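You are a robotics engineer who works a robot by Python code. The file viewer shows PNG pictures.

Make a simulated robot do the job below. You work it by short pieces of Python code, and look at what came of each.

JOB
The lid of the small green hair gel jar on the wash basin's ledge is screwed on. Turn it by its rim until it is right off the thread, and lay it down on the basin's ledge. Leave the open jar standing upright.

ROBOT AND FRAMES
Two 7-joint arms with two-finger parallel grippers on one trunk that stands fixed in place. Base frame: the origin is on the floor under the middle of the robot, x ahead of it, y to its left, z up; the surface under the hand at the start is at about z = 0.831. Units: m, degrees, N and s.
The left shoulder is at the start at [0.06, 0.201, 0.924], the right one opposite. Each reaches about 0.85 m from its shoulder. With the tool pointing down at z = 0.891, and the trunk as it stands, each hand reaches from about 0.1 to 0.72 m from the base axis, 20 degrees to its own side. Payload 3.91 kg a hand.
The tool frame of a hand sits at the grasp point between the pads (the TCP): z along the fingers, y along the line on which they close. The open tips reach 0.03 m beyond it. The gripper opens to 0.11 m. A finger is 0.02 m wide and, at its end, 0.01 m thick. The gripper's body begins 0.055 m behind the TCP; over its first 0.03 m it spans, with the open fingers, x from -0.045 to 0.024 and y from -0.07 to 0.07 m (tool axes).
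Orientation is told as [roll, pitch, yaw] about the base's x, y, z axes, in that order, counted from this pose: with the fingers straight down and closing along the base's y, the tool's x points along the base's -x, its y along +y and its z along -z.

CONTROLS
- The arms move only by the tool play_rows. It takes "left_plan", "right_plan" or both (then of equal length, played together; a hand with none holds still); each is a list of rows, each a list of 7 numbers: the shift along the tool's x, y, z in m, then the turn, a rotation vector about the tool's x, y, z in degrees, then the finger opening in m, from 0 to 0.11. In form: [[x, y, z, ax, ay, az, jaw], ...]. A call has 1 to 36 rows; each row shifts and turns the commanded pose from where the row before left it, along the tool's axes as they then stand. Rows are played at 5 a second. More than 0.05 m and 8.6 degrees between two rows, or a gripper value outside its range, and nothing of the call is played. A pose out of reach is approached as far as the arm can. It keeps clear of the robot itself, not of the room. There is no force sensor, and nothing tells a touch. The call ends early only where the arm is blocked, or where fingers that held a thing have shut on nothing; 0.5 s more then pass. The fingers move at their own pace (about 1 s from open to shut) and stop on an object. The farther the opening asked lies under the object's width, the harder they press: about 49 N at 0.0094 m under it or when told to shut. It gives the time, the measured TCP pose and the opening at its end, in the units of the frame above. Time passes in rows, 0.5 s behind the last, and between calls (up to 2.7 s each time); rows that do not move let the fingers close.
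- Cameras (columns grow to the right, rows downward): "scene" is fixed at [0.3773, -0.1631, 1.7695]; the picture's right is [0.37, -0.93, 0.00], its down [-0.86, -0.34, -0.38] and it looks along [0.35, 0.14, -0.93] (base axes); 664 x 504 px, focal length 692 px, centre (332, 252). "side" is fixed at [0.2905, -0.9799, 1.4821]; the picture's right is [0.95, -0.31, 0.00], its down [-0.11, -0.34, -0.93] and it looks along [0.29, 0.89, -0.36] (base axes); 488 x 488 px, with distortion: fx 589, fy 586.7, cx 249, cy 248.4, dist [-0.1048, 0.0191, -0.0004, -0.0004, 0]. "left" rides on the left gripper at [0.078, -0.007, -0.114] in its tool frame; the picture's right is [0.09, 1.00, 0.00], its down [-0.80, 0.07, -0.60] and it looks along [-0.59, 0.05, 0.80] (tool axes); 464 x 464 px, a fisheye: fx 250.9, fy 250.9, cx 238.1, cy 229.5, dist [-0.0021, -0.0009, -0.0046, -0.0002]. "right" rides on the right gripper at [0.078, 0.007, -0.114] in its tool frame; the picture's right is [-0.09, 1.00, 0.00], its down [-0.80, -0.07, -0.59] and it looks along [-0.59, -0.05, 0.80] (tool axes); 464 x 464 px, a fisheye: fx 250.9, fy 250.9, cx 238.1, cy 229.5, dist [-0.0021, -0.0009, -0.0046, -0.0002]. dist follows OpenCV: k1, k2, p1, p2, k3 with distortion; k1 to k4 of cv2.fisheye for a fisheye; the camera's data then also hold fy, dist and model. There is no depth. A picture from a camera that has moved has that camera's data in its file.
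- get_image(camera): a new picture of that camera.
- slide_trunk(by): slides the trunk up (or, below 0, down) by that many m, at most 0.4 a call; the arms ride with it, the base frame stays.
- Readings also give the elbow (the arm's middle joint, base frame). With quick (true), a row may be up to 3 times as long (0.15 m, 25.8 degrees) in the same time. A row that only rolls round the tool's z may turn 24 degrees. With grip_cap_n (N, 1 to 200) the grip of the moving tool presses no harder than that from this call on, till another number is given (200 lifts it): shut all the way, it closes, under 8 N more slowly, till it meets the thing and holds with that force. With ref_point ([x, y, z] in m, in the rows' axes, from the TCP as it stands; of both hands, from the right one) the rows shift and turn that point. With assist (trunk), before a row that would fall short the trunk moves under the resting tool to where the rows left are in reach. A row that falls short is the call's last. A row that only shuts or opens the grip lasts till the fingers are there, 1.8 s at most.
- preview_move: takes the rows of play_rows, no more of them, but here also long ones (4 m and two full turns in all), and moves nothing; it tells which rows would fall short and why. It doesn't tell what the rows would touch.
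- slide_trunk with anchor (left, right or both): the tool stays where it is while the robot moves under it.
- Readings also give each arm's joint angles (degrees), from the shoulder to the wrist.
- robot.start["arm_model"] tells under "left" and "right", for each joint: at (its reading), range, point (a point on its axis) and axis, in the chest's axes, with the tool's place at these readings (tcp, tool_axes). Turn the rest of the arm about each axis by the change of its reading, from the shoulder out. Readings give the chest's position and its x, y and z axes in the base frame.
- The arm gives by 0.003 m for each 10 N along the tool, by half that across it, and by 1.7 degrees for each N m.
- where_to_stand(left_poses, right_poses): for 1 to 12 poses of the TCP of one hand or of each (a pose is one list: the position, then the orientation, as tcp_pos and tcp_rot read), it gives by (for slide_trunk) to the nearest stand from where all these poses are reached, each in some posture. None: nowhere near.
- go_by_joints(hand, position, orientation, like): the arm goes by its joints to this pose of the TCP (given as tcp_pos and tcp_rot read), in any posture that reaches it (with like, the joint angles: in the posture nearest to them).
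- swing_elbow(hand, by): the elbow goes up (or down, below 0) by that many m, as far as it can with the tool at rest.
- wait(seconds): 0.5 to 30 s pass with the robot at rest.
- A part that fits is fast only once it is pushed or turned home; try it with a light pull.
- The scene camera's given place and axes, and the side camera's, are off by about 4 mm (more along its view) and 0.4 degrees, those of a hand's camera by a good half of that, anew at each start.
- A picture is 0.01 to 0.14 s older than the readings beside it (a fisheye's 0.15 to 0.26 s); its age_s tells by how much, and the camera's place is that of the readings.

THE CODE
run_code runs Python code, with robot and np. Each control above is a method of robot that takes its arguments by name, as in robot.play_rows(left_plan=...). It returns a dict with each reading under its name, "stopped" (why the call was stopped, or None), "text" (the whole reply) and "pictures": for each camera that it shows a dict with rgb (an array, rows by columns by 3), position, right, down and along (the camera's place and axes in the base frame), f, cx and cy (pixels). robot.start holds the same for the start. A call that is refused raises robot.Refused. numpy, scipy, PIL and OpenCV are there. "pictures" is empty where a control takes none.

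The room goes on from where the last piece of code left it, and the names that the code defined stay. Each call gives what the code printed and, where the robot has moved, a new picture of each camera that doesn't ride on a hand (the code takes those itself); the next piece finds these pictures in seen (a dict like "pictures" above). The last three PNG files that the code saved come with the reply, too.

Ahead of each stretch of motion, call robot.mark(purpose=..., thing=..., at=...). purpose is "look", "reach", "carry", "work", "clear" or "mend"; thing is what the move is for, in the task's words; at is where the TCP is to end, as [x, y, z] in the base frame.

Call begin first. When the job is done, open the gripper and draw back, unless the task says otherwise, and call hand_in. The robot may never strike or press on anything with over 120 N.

Request:
begin()

```text
The code runs in /workdir/runs/start0.
t: 0.0
left_tcp_pos: [0.4155, 0.158, 1.1539]
left_tcp_rot: [0.0, -0.1, 0.0]
left_gripper_width: 0.1101
left_joint angles: [-30.5, 19.0, 2.4, 59.2, -20.3, 112.3, 26.8]
left_elbow: [0.154, 0.258, 1.2435]
right_tcp_pos: [0.4655, -0.2282, 1.1573]
right_tcp_rot: [-0.1, -0.2, -0.3]
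right_gripper_width: 0.1099
right_joint angles: [-10.3, 21.0, 5.0, 48.8, -21.9, 113.5, 6.9]
right_elbow: [0.1817, -0.2902, 1.2285]
trunk travel left (down, up): [-0.368, 0.222]
chest position: [0.0022, 0.0208, 0.9262]
chest axes: [[1.0, -0.0004, -0.0017], [0.0004, 0.9997, -0.0229], [0.0017, 0.0229, 0.9997]]
at 0 s; pictures: scene, side
```

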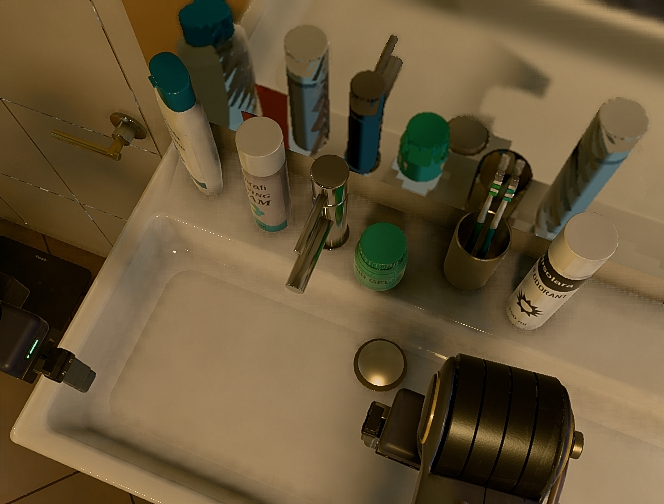

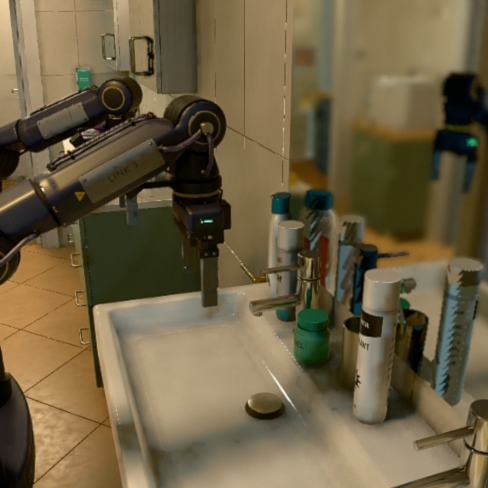

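```python
from PIL import Image
import cv2, json
print(robot.start.keys())
print(robot.start['arm_model'])
P={}
for c in ['scene','side','left','right']:
    r=robot.get_image(camera=c)
    P[c]=r['pictures'][c]
    print(c,{k:v for k,v in P[c].items() if k!='rgb'})
def save(p,name,box=None,s=2):
    im=Image.fromarray(p['rgb'] if isinstance(p,dict) else p)
    if box: im=im.crop(box)
    im=im.resize((int(im.width*s),int(im.height*s)),Image.BICUBIC)
    im.save(name)
save(P['scene'],'a.png',None,2)
save(P['left'],'b.png',None,2)
save(P['right'],'c.png',None,2)
```

```text
dict_keys(['stopped', 'text', 't', 'left_tcp_pos', 'left_tcp_rot', 'left_gripper_width', 'left_joint angles', 'left_elbow', 'right_tcp_pos', 'right_tcp_rot', 'right_gripper_width', 'right_joint angles', 'right_elbow', 'trunk travel left (down, up)', 'chest position', 'chest axes', 'pictures', 'arm_model'])
{'left': {'at': [-30.51, 19.02, 2.39, 59.16, -20.29, 112.31, 26.77], 'range': [[-129.0, 129.0], [-84.0, 118.0], [-147.0, 147.0], [2.0, 152.0], [-164.0, 164.0], [-115.0, 115.0], [-172.0, 172.0]], 'point': [[0.0587, 0.1285, -0.1512], [0.0584, 0.1803, 0.0012], [0.0867, 0.1952, 0.0974], [0.1527, 0.23, 0.3219], [0.235, 0.1867, 0.3584], [0.4098, 0.0947, 0.4359], [0.4102, 0.0979, 0.3659]], 'axis': [[-0.0016, 0.3213, 0.947], [0.5082, 0.8158, -0.2759], [-0.2791, -0.1471, -0.9489], [0.5417, 0.7918, -0.282], [-0.8239, 0.4335, -0.3652], [0.4502, 0.8919, 0.0432], [-0.0059, -0.0454, 0.999]], 'slides': [False, False, False, False, False, False, False], 'tcp': [0.411, 0.104, 0.2311], 'tool_axes': [[-1.0, 0.0, -0.0059], [-0.0003, 0.999, 0.0454], [0.0059, 0.0454, -0.999]]}, 'right': {'at': [-10.3, 20.97, 5.0, 48.81, -21.94, 113.51, 6.91], 'range': [[-129.0, 129.0], [-84.0, 118.0], [-147.0, 147.0], [2.0, 152.0], [-164.0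, 164.0], [-115.0, 115.0], [-172.0, 172.0]], 'point': [[0.0587, -0.1638, -0.1579], [0.0584, -0.2225, -0.0081], [0.094, -0.2509, 0.0825], [0.1769, -0.3173, 0.2939], [0.2676, -0.3084, 0.3348], [0.4603, -0.2893, 0.4215], [0.4607, -0.2863, 0.3515]], 'axis': [[0.0016, 0.3643, -0.9313], [-0.1794, 0.9163, 0.3582], [0.3506, -0.2806, 0.8935], [-0.2588, 0.8879, 0.3804], [0.9082, 0.0896, 0.4088], [-0.1172, 0.9922, 0.043], [0.0061, 0.044, -0.999]], 'slides': [False, False, False, False, False, False, False], 'tcp': [0.4616, -0.2803, 0.2167], 'tool_axes': [[-1.0, 0.0033, -0.0059], [0.003, 0.999, 0.044], [0.0061, 0.044, -0.999]]}}
scene {'position': array([ 0.3773, -0.1631,  1.7695]), 'right': array([ 0.3699, -0.9291,  0.    ]), 'down': array([-0.8601, -0.3424, -0.3781]), 'along': array([ 0.3513,  0.1398, -0.9258]), 'f': 692.4, 'cx': 332.0, 'cy': 252.0, 'age_s': 0.053}
side {'position': array([ 0.2905, -0.9799,  1.4821]), 'right': array([ 0.9497, -0.3132,  0.    ]), 'down': array([-0.1123, -0.3405, -0.9335]), 'along': array([ 0.2924,  0.8865, -0.3585]), 'f': 589.0, 'cx': 249.0, 'cy': 248.4, 'fy': 586.7, 'dist': array([-0.1048,  0.0191, -0.0004, -0.0004,  0.    ]), 'model': 'radial', 'age_s': 0.052}
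left {'position': array([0.3364, 0.1497, 1.2679]), 'right': array([-8.660e-02,  9.962e-01, -4.000e-04]), 'down': array([0.7996, 0.0698, 0.5964]), 'along': array([ 0.5943,  0.0513, -0.8027]), 'f': 250.9, 'cx': 238.1, 'cy': 229.5, 'fy': 250.9, 'dist': array([-0.0021, -0.0009, -0.0046, -0.0002]), 'model': 'fisheye', 'age_s': 0.213}
right {'position': array([ 0.3885, -0.2197,  1.2708]), 'right': array([ 9.010e-02,  9.959e-01, -9.000e-04]), 'down': array([ 0.7993, -0.0718,  0.5967]), 'along': array([ 0.5942, -0.0545, -0.8024]), 'f': 250.9, 'cx': 238.1, 'cy': 229.5, 'fy': 250.9, 'dist': array([-0.0021, -0.0009, -0.0046, -0.0002]), 'model': 'fisheye', 'age_s': 0.173}
at 0 s; pictures: a.png, b.png, c.png
```

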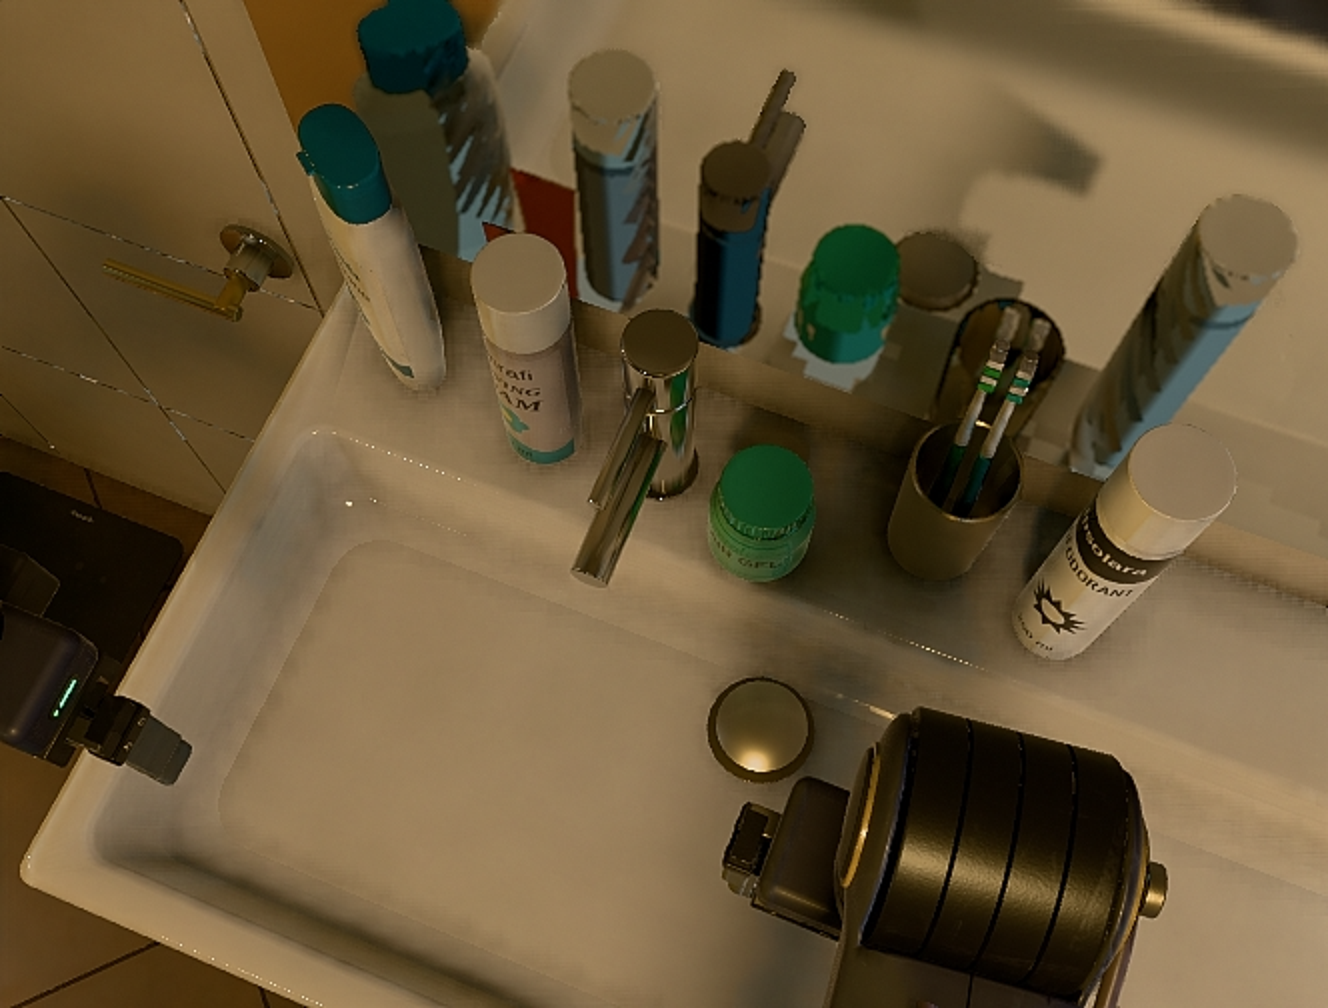

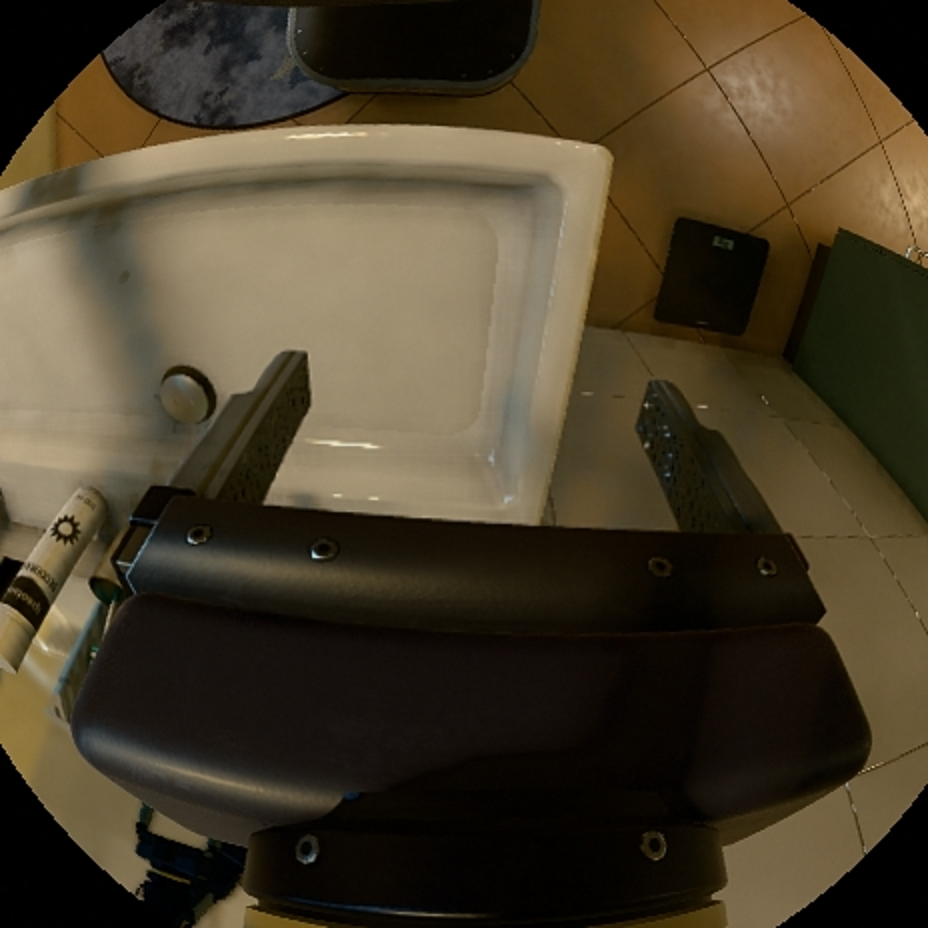

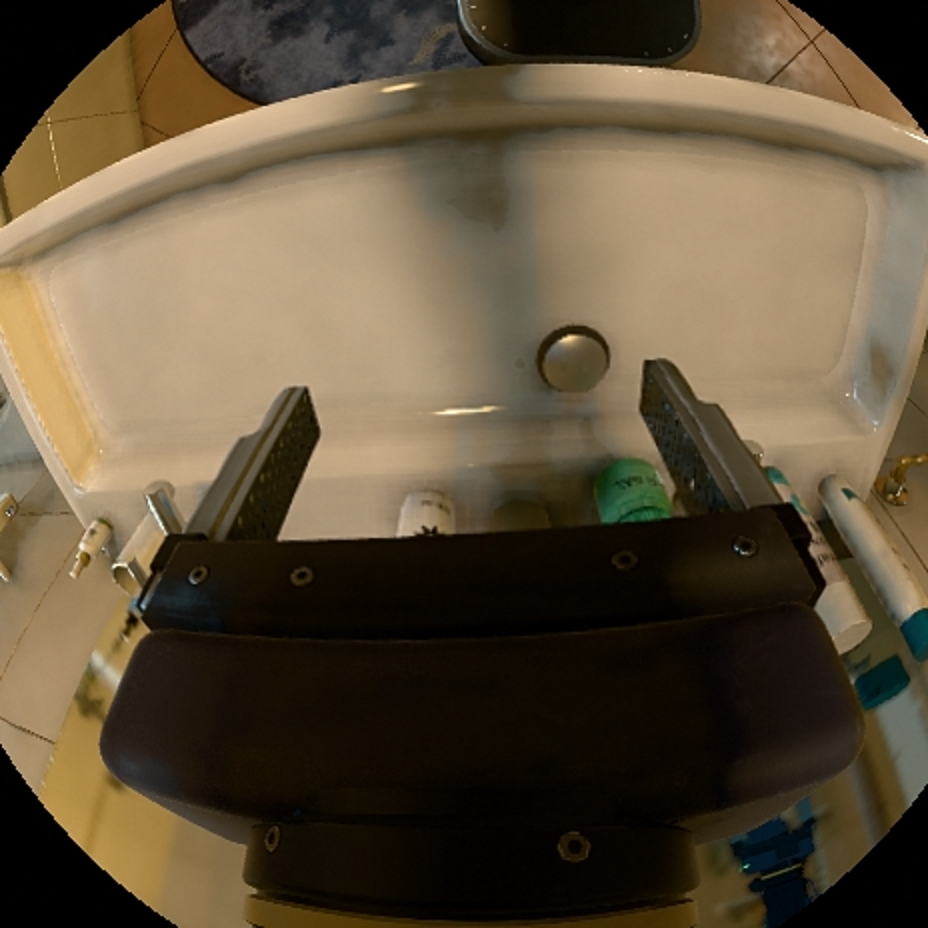

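```python
from PIL import ImageDraw
def gam(rgb,g=0.7): return (255*(rgb/255.)**g).astype(np.uint8)
def crop(p,name,box,s=6,g=0.7,step=10,pts=None,lines=None):
    rgb=gam(p['rgb'],g)
    im=Image.fromarray(rgb).crop(box)
    im=im.resize((int(im.width*s),int(im.height*s)),Image.BICUBIC)
    d=ImageDraw.Draw(im)
    x0,y0,x1,y1=box
    for x in range((x0//step+1)*step,x1,step):
        X=(x-x0+0.5)*s; d.line([(X,0),(X,8)],fill=(255,255,0)); d.text((X+2,8),str(x),fill=(255,255,0))
    for y in range((y0//step+1)*step,y1,step):
        Y=(y-y0+0.5)*s; d.line([(0,Y),(8,Y)],fill=(255,255,0)); d.text((10,Y-5),str(y),fill=(255,255,0))
    if pts is not None:
        for (u,v) in pts:
            X=(u-x0+0.5)*s;Y=(v-y0+0.5)*s
            d.ellipse([X-1,Y-1,X+1,Y+1],fill=(255,0,0))
    im.save(name)
crop(P['scene'],'a.png',(280,140,460,320),6)
crop(P['side'],'b.png',(240,230,420,410),6)
save(gam(P['side']['rgb'],0.8),'c.png',None,2.3)
```

```text
at 0 s; pictures: a.png, b.png, c.png
```

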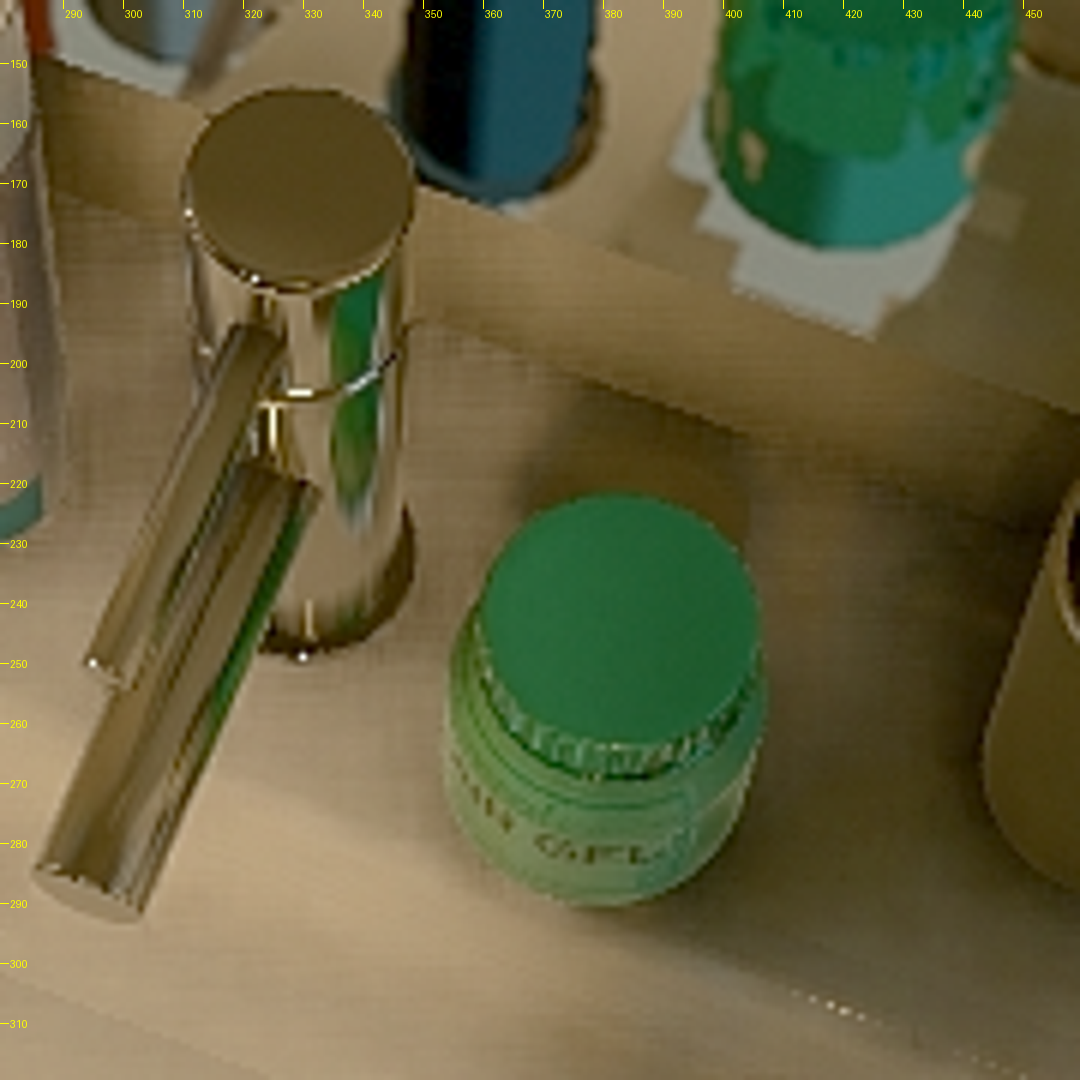

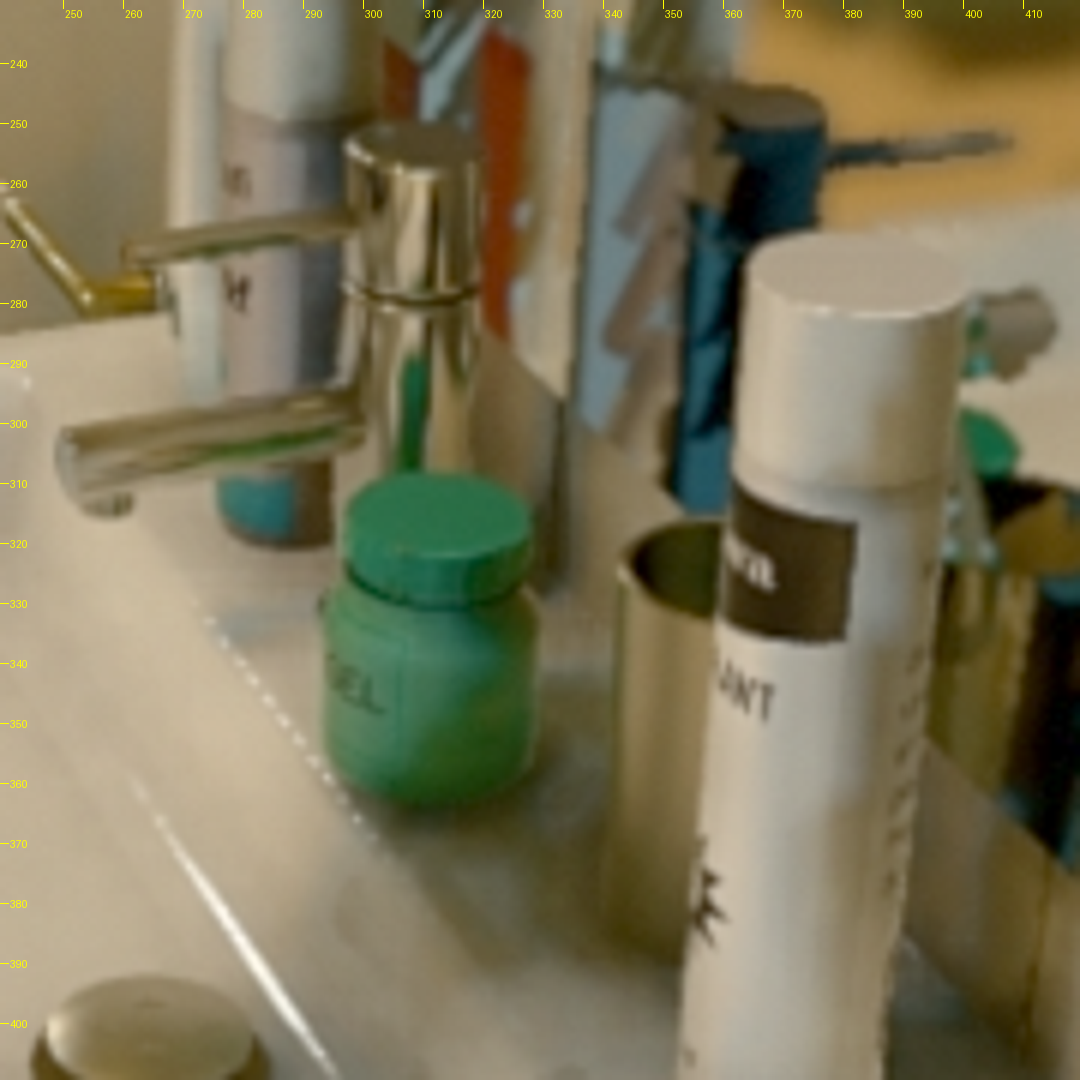

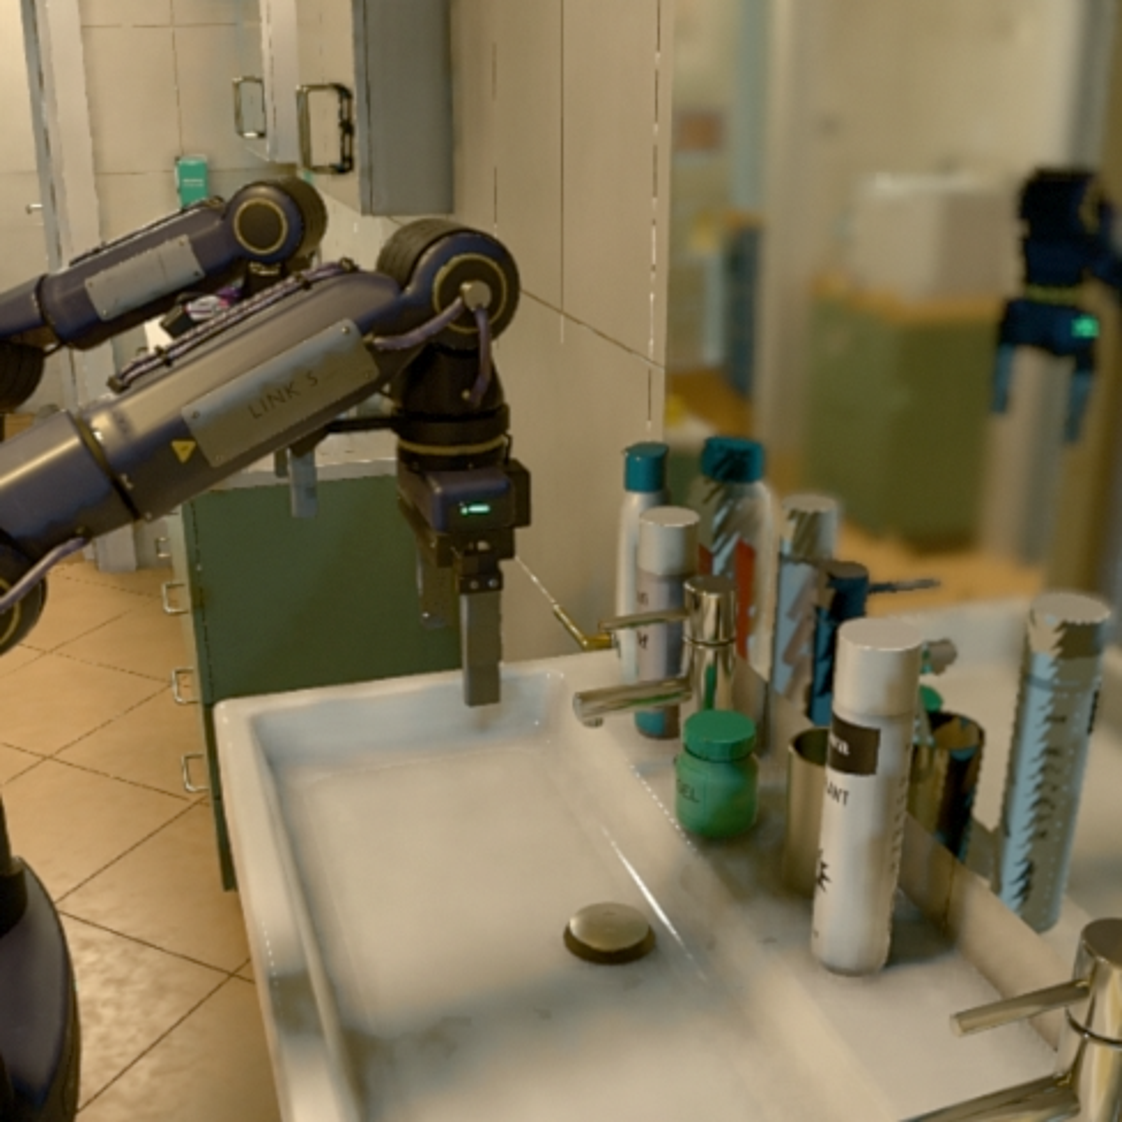

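```python
from scipy.spatial.transform import Rotation as Rot, Slerp
from scipy.optimize import least_squares
def Kof(p): return np.array([[p['f'],0,p['cx']],[0,p.get('fy',p['f']),p['cy']],[0,0,1.]])
def Rof(p): return np.array([p['right'],p['down'],p['along']])
def ray(p,u,v):
    K=Kof(p); pt=np.array([[[u,v]]],float)
    m=p.get('model')
    if m=='fisheye': n=cv2.fisheye.undistortPoints(pt,K,np.array(p['dist'],float))[0,0]
    elif m: n=cv2.undistortPoints(pt,K,np.array(p['dist'],float))[0,0]
    else: n=np.array([(u-p['cx'])/p['f'],(v-p['cy'])/p['f']])
    d=Rof(p).T@np.array([n[0],n[1],1]); return np.array(p['position']),d/np.linalg.norm(d)
def proj(p,X):
    X=np.atleast_2d(np.array(X,float)); c=(X-p['position'])@Rof(p).T
    m=p.get('model');K=Kof(p)
    if m=='fisheye':
        r=np.hypot(c[:,0],c[:,1]); th=np.arctan2(r,c[:,2]); k=p['dist']
        td=th*(1+k[0]*th**2+k[1]*th**4+k[2]*th**6+k[3]*th**8)
        return np.c_[K[0,0]*td*c[:,0]/r+K[0,2],K[1,1]*td*c[:,1]/r+K[1,2]]
    d=np.array(p['dist'],float) if m else np.zeros(5)
    return cv2.projectPoints(c,np.zeros(3),np.zeros(3),K,d)[0][:,0]
def tri(*obs):
    A=np.zeros((3,3));b=np.zeros(3);rs=[]
    for p,u,v in obs:
        o,d=ray(p,u,v);M=np.eye(3)-np.outer(d,d);A+=M;b+=M@o;rs.append((o,M))
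    X=np.linalg.solve(A,b)
    return X.round(4),[round(float(np.linalg.norm(M@(X-o))),4) for o,M in rs]
def onz(p,u,v,z):
    o,d=ray(p,u,v);return (o+d*(z-o[2])/d[2]).round(4)
sc,sd,L0,R0=P['scene'],P['side'],P['left'],P['right']
print('lid top',tri((sc,382.5,242.3),(sd,312.3,315.3)))
print('tap top',tri((sc,329.3,171),(sd,308.5,254)))
print('spout end',tri((sc,294.5,288),(sd,251,306)))
print('lever end',tri((sc,297,251.5),(sd,261,272)))
print('deo top',tri((sc,591,236),(sd,382,275)))
print('shave top',tri((sc,259.5,136),(sd,290.5,224.5)))
print('drain',tri((sc,380.5,362),(sd,264.5,401),(R0,288,181),(L0,92,199)))
print('drain',tri((sc,380.5,362),(sd,264.5,401)))
print('corner',tri((sc,12,437),(sd,95,307),(L0,304,75)))
crop(P['scene'],'a.png',(430,130,640,340),5)
crop(P['scene'],'b.png',(130,40,340,250),5)
crop(P['right'],'c.png',(180,180,400,300),5)
```

```text
lid top (array([ 0.709 , -0.0963,  0.9779]), [0.0038, 0.0038])
tap top (array([ 0.7322, -0.0165,  1.0675]), [0.0035, 0.0035])
spout end (array([ 0.6151, -0.0177,  0.9741]), [0.0032, 0.0032])
lever end (array([ 0.6358, -0.0157,  1.042 ]), [0.0033, 0.0033])
deo top (array([ 0.7223, -0.2986,  1.1418]), [0.0034, 0.0034])
shave top (array([0.727 , 0.0651, 1.1019]), [0.0035, 0.0035])
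drain (array([ 0.598 , -0.145 ,  0.8447]), [0.0049, 0.0027, 0.0008, 0.0031])
drain (array([ 0.5997, -0.1434,  0.843 ]), [0.0036, 0.0036])
corner (array([0.3324, 0.2456, 0.8889]), [0.0026, 0.0016, 0.0013])
at 0 s; pictures: a.png, b.png, c.png
```

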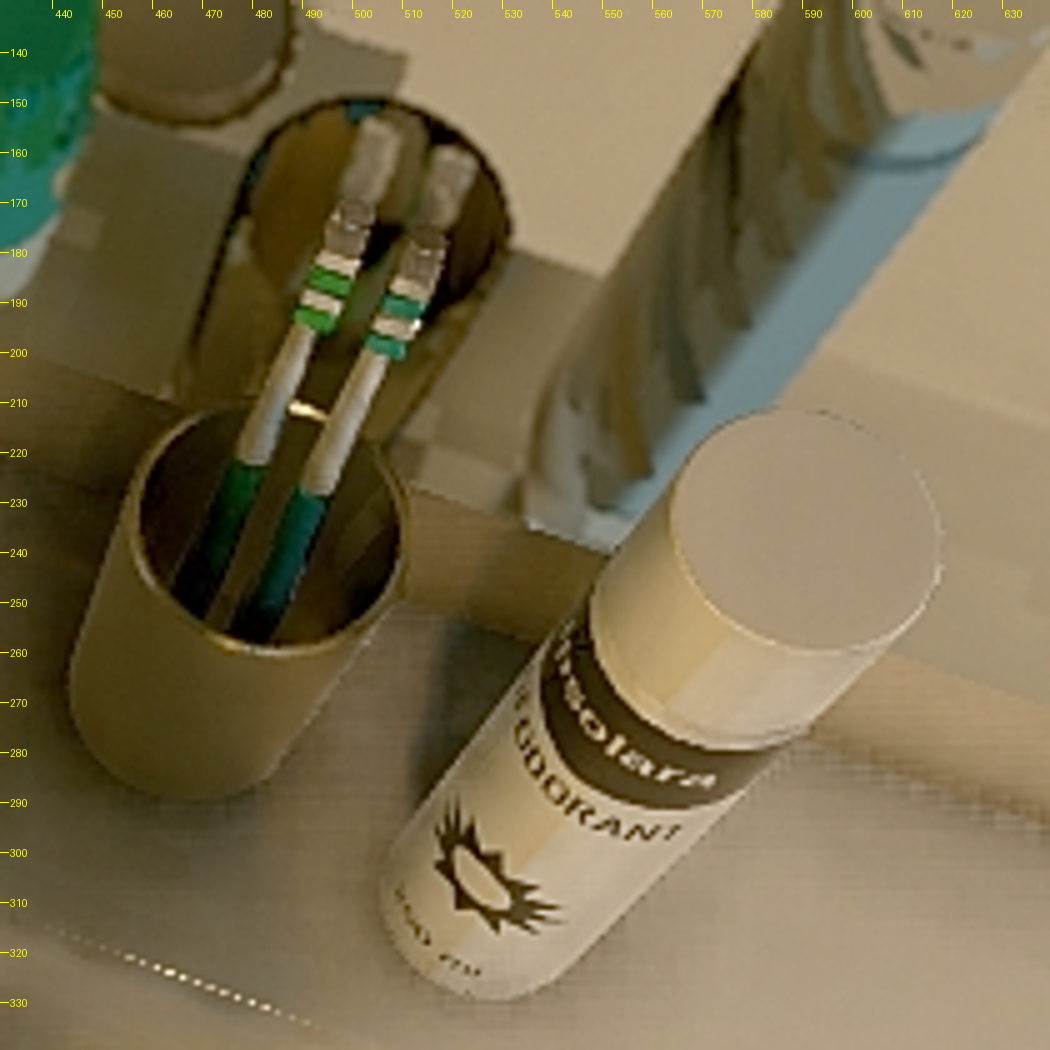

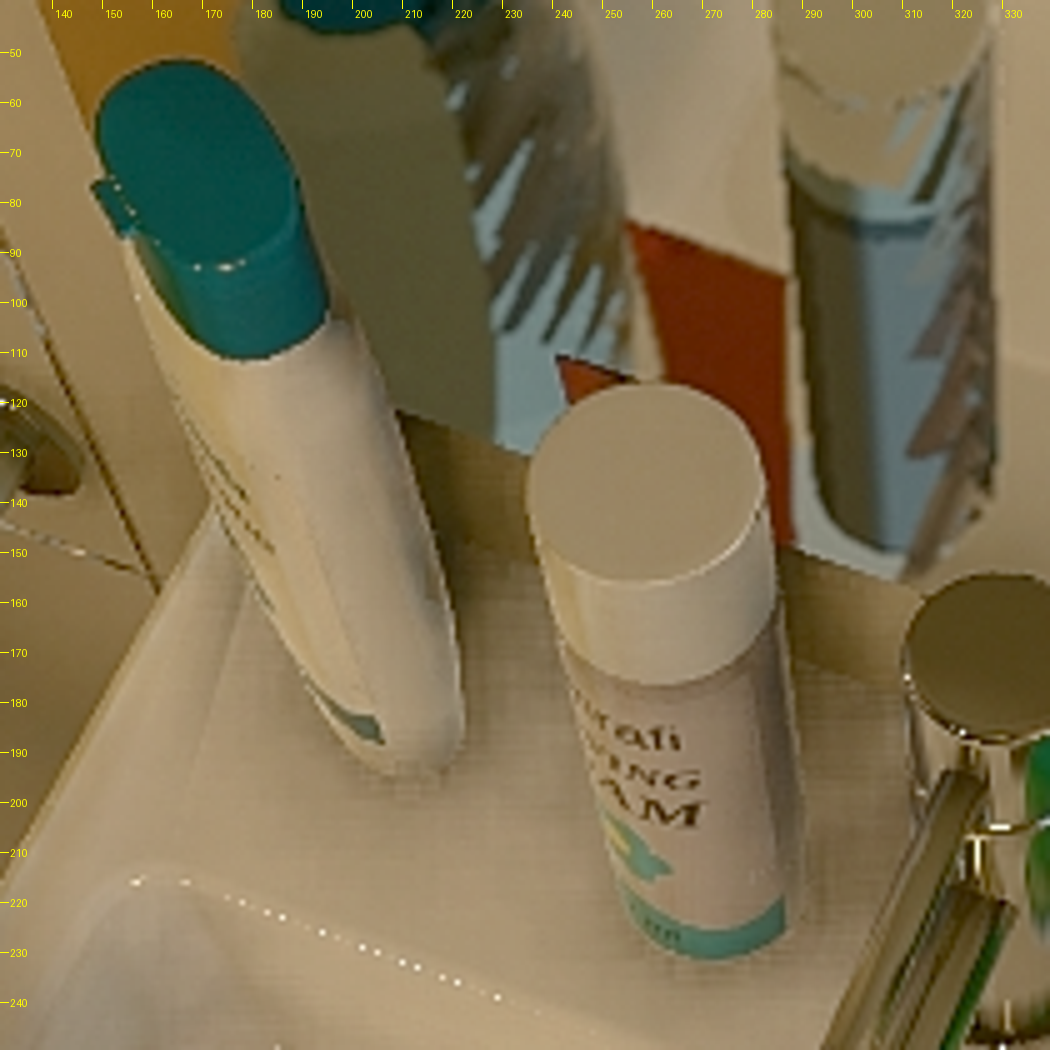

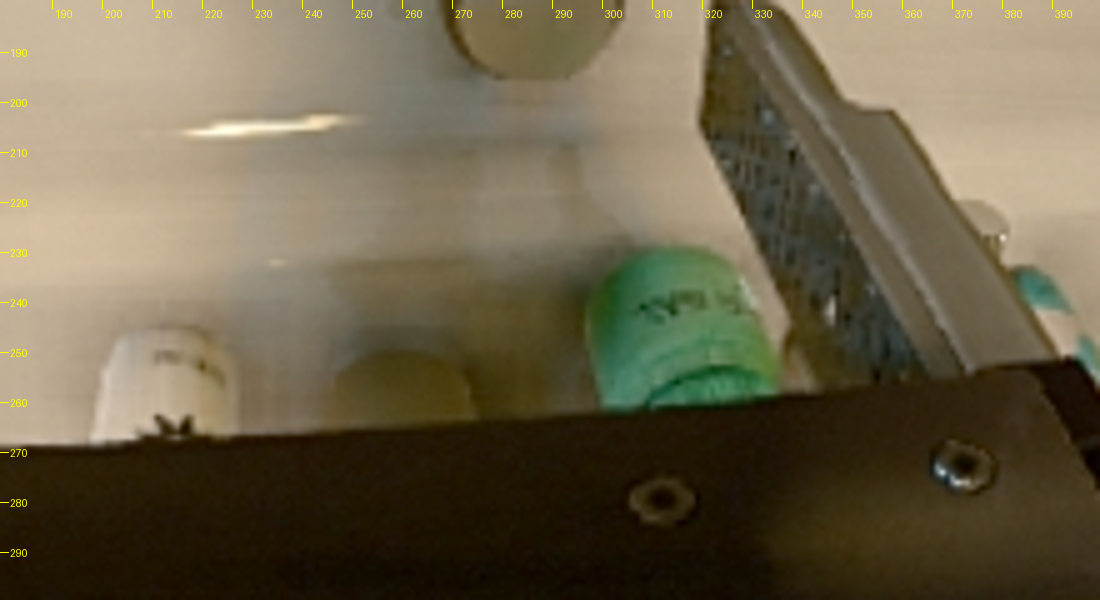

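```python
R_base=np.diag([-1.,1,-1])
def Rm(rpy): return Rot.from_euler('xyz',rpy,degrees=True).as_matrix()@R_base
def rpy_of(R): return Rot.from_matrix(R@R_base.T).as_euler('xyz',degrees=True)
st=robot.start
def tool_pts(pos,rpy,pts): return np.array(pos)+np.array(pts)@Rm(rpy).T
tips=[[sx*0.01,sy*(0.055+t),0.03] for sx in(-1,1) for sy in(-1,1) for t in (0,0.01)]
body=[[x,y,z] for x in(-0.045,0.024) for y in(-0.07,0.07) for z in(-0.055,-0.085)]
ax=[[0,0,0],[0,0,-0.135],[0,0,-0.205],[0.078,0.007,-0.114]]
XR=tool_pts(st['right_tcp_pos'],st['right_tcp_rot'],tips+body+ax)
XL=tool_pts(st['left_tcp_pos'],st['left_tcp_rot'],tips+body+ax)
crop(sd,'a.png',(90,80,260,320),5,0.55,pts=np.r_[proj(sd,XR),proj(sd,XL)])
crop(sc,'b.png',(0,270,130,420),7,0.55,pts=proj(sc,XL))
crop(sc,'c.png',(340,330,600,504),4,0.55,pts=proj(sc,XR))
```

```text
at 0 s; pictures: a.png, b.png, c.png
```

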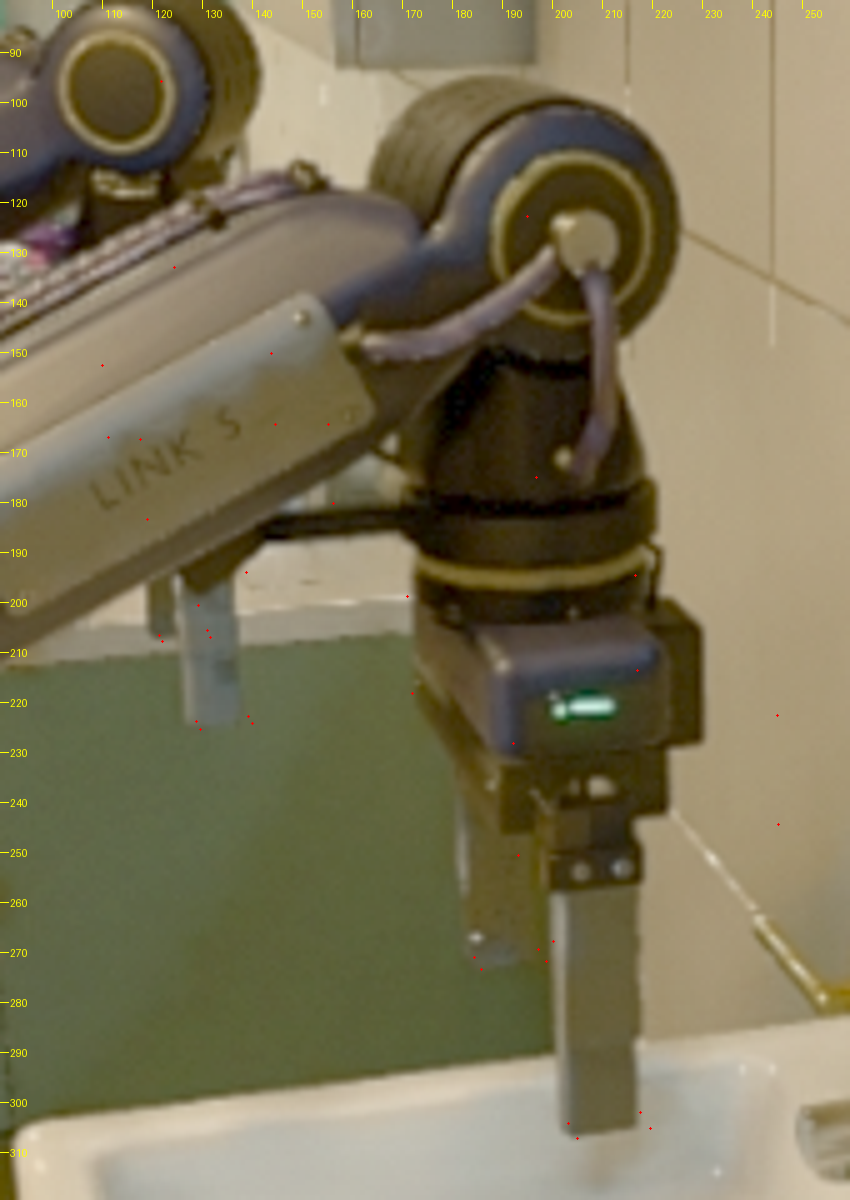

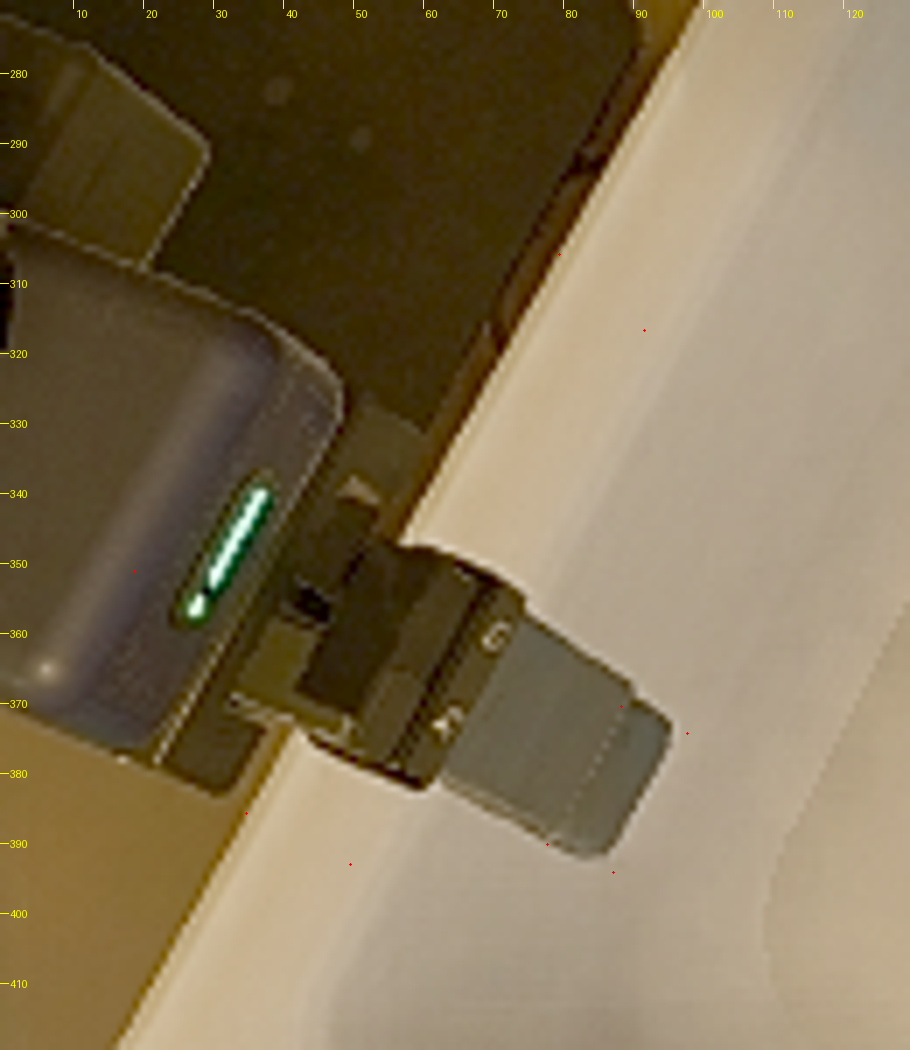

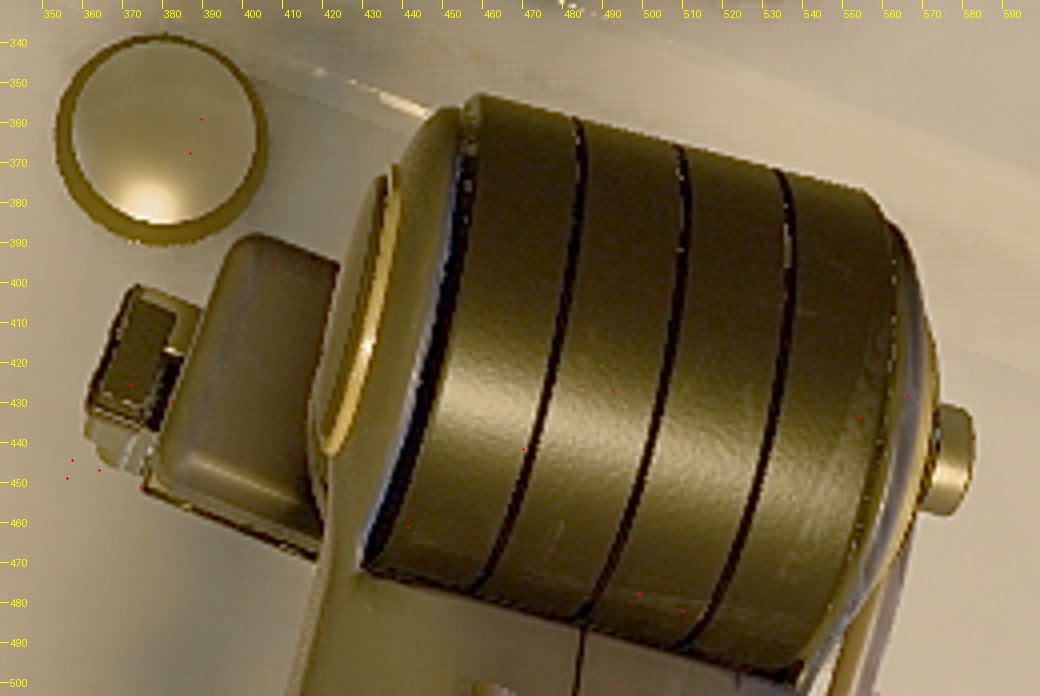

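```python
def adj(p,x):
    q=dict(p);Rr=Rot.from_rotvec(x[3:]).as_matrix()
    q['position']=np.array(p['position'])+x[:3]
    for k in('right','down','along'): q[k]=Rr@np.array(p[k])
    return q
shared={'lid':{'sc':(382.4,242.3),'sd':(312.3,315.2)},
'tap':{'sc':(329.3,171),'sd':(308.5,254)},
'spout':{'sc':(294.3,288),'sd':(251,306)},
'lever':{'sc':(297,251.5),'sd':(261,272)},
'deo':{'sc':(591,235.6),'sd':(382,275)},
'shave':{'sc':(259,136),'sd':(290.5,224.5)},
'drain':{'sc':(380,362),'sd':(264.5,400.5),'R':(287.5,181.3),'L':(91.5,198.5)},
'corner':{'sc':(12,437),'sd':(95,307),'L':(304,75)}}
known=[('sd',tool_pts(st['right_tcp_pos'],st['right_tcp_rot'],[[0,-0.065,0.03]])[0],(209.5,305.8)),
('sd',tool_pts(st['right_tcp_pos'],st['right_tcp_rot'],[[0,0.055,0.03]])[0],(190,272)),
('sd',tool_pts(st['left_tcp_pos'],st['left_tcp_rot'],[[0,-0.065,0.03]])[0],(132,224.3)),
('sc',tool_pts(st['left_tcp_pos'],st['left_tcp_rot'],[[0,-0.065,0.03]])[0],(90.8,382.7))]
cams0={'sc':sc,'sd':sd,'L':L0,'R':R0};ck=list(cams0)
X0=[tri(*[(cams0[c],*uv) for c,uv in o.items()])[0] for o in shared.values()]
def res(x):
    cs={c:adj(cams0[c],x[6*i:6*i+6]) for i,c in enumerate(ck)};r=[]
    for i,c in enumerate(ck):
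        s=1 if c in('sc','sd') else .55
        r+=list(x[6*i:6*i+3]/(0.003*s))+list(x[6*i+3:6*i+6]/np.radians(0.3*s))
    for j,(n,o) in enumerate(shared.items()):
        X=x[24+3*j:27+3*j]
        for c,uv in o.items(): r+=list((proj(cs[c],X)[0]-uv)/(2 if n=='corner' else 0.7))
    for c,X,uv in known: r+=list((proj(cs[c],X)[0]-uv)/1.0)
    return np.array(r)
s=least_squares(res,np.r_[np.zeros(24),np.ravel(X0)])
C={c:adj(cams0[c],s.x[6*i:6*i+6]) for i,c in enumerate(ck)}
for i,c in enumerate(ck): print(c,s.x[6*i:6*i+3].round(4),np.degrees(s.x[6*i+3:6*i+6]).round(2))
for j,n in enumerate(shared): print(n,s.x[24+3*j:27+3*j].round(4))
print(s.cost)
cal={'scene':s.x[0:6].copy(),'side':s.x[6:12].copy()}
def circ(c,r,n=48): 
    a=np.linspace(0,2*np.pi,n,endpoint=False);return np.c_[c[0]+r*np.cos(a),c[1]+r*np.sin(a),np.full(n,c[2])]
lid=s.x[24:27].copy()
M=np.r_[circ(lid,0.0287),circ(lid-[0,0,0.017],0.0287),circ(lid-[0,0,0.032],0.034),circ(lid-[0,0,0.08],0.034),circ(lid-[0,0,0.088],0.028)]
crop(sc,'a.png',(340,210,420,300),11,pts=proj(C['sc'],M))
crop(sd,'b.png',(280,295,345,375),12,pts=proj(C['sd'],M))
crop(R0,'c.png',(285,215,350,275),12,pts=proj(C['R'],M))
```

```text
sc [ 0.0001 -0.0001 -0.0023] [-0.08  0.2  -0.28]
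sd [ 0.0009 -0.0012  0.0003] [-0.04 -0.02 -0.18]
L [0.0015 0.0007 0.0002] [ 0.04 -0.12  0.11]
R [-0.0002 -0.0004 -0.0002] [-0.03  0.02 -0.01]
lid [ 0.709  -0.0999  0.9774]
tap [ 0.7327 -0.0203  1.0666]
spout [ 0.6156 -0.0207  0.9734]
lever [ 0.6364 -0.0189  1.0413]
deo [ 0.7222 -0.3018  1.1407]
shave [0.7279 0.0618 1.1007]
drain [ 0.599  -0.1461  0.8437]
corner [0.3341 0.2457 0.887 ]
3.829408223746633
at 0 s; pictures: a.png, b.png, c.png
```

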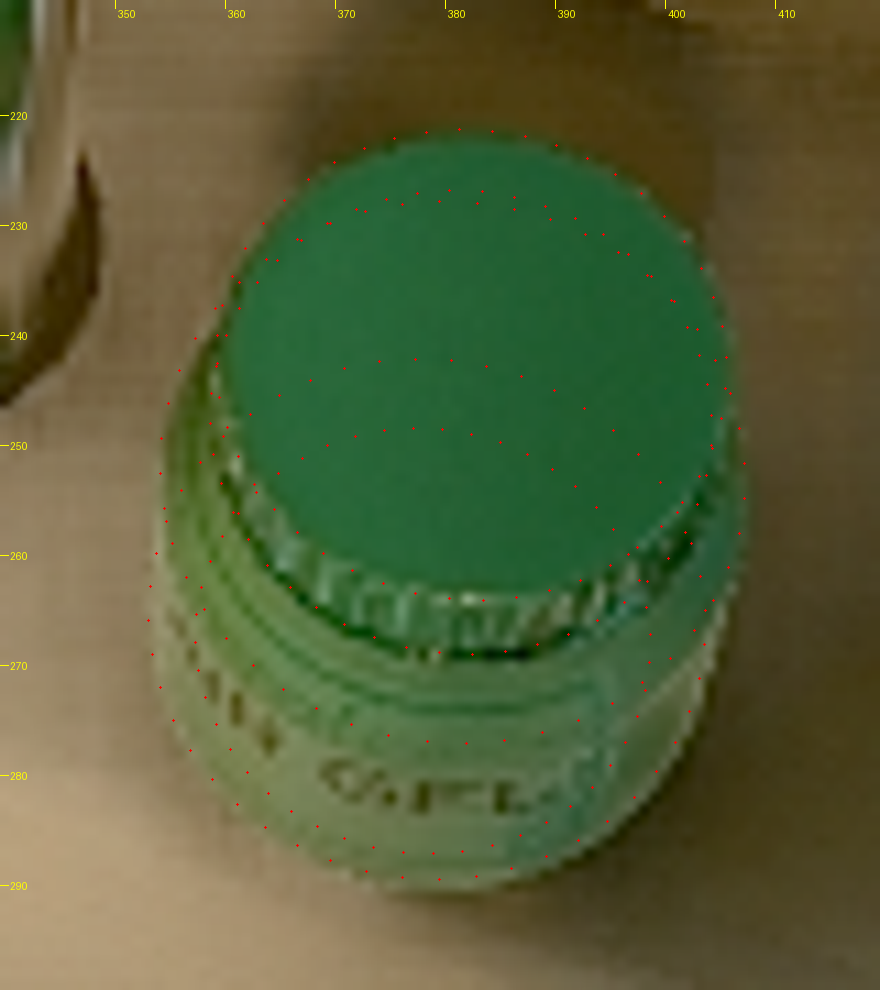

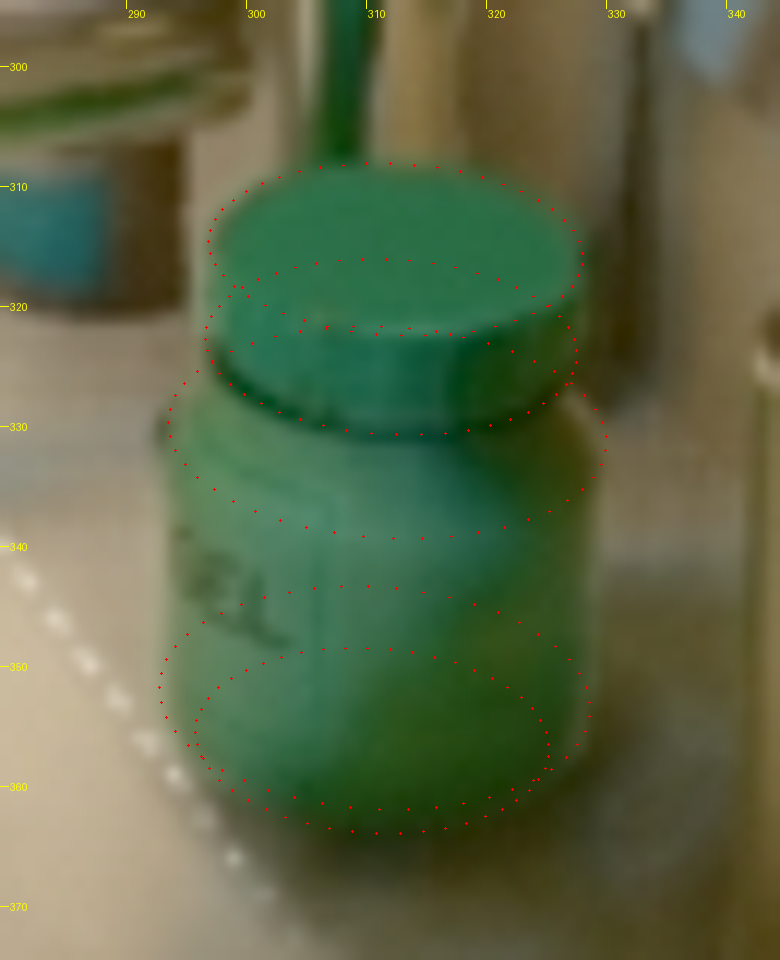

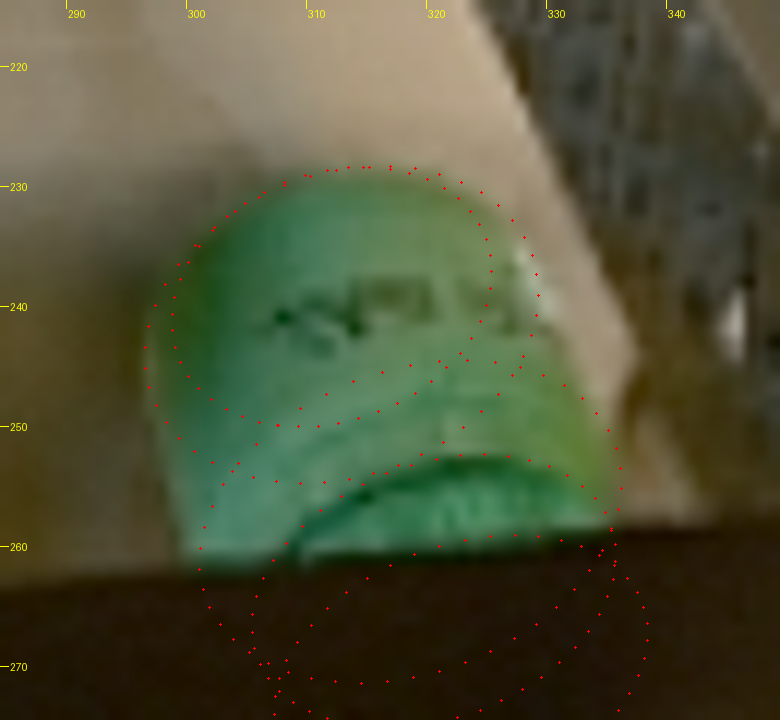

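```python
def topview(p,name,z,xr=(0.55,0.85),yr=(0.3,-0.7),res=0.0008,g=0.7):
    xs=np.arange(xr[1],xr[0],-res);ys=np.arange(yr[0],yr[1],-res)
    Xg,Yg=np.meshgrid(xs,ys,indexing='ij')
    uv=proj(p,np.c_[Xg.ravel(),Yg.ravel(),np.full(Xg.size,z)]).astype(np.float32)
    im=cv2.remap(gam(p['rgb'],g),uv[:,0].reshape(Xg.shape),uv[:,1].reshape(Xg.shape),cv2.INTER_CUBIC)
    im=Image.fromarray(im);d=ImageDraw.Draw(im)
    for x in np.arange(np.ceil(xr[0]*20)/20,xr[1],0.05):
        r=(xr[1]-x)/res;d.text((2,r),'%.2f'%x,fill=(255,255,0))
        for y in np.arange(np.floor(yr[0]*20)/20,yr[1],-0.05):
            c=(yr[0]-y)/res;d.ellipse([c-1,r-1,c+1,r+1],fill=(255,0,0)); d.text((c,2),'%.2f'%y,fill=(255,255,0))
    im.save(name)
topview(C['sc'],'a.png',0.889);topview(C['sd'],'b.png',0.889);topview(C['R'],'c.png',0.889,xr=(0.3,0.85))
print('cup base front',onz(C['sc'],466,289.5,0.889),'cup base c',onz(C['sc'],467.5,267.5,0.889))
for z in (0.97,0.98,0.99,1.0): print(z,onz(C['sc'],483,235,z))
print('wall',onz(C['sc'],350,193,.889),onz(C['sc'],620,286,.889))
print('edge',onz(C['sc'],420,308,.888),onz(C['sc'],200,228,.888))
print('tap2 top',onz(C['sd'],486,409,1.0666),'lever2',onz(C['sd'],417,445,1.0413))
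print('deo base front',onz(C['sc'],526,329.5,0.889),onz(C['sd'],371,424,0.889))
```

```text
cup base front [ 0.7227 -0.2203  0.889 ] cup base c [ 0.7536 -0.2128  0.889 ]
0.97 [ 0.7677 -0.2134  0.97  ]
0.98 [ 0.7628 -0.2128  0.98  ]
0.99 [ 0.7579 -0.2121  0.99  ]
1.0 [ 0.753  -0.2115  1.    ]
wall [ 0.8008 -0.0244  0.889 ] [ 0.8029 -0.4111  0.889 ]
edge [ 0.6761 -0.1713  0.888 ] [0.6745 0.1504 0.888 ]
tap2 top [ 0.7302 -0.54    1.0666] lever2 [ 0.638  -0.5413  1.0413]
deo base front [ 0.6985 -0.3099  0.889 ] [ 0.7167 -0.3204  0.889 ]
at 0 s; pictures: a.png, b.png, c.png
```

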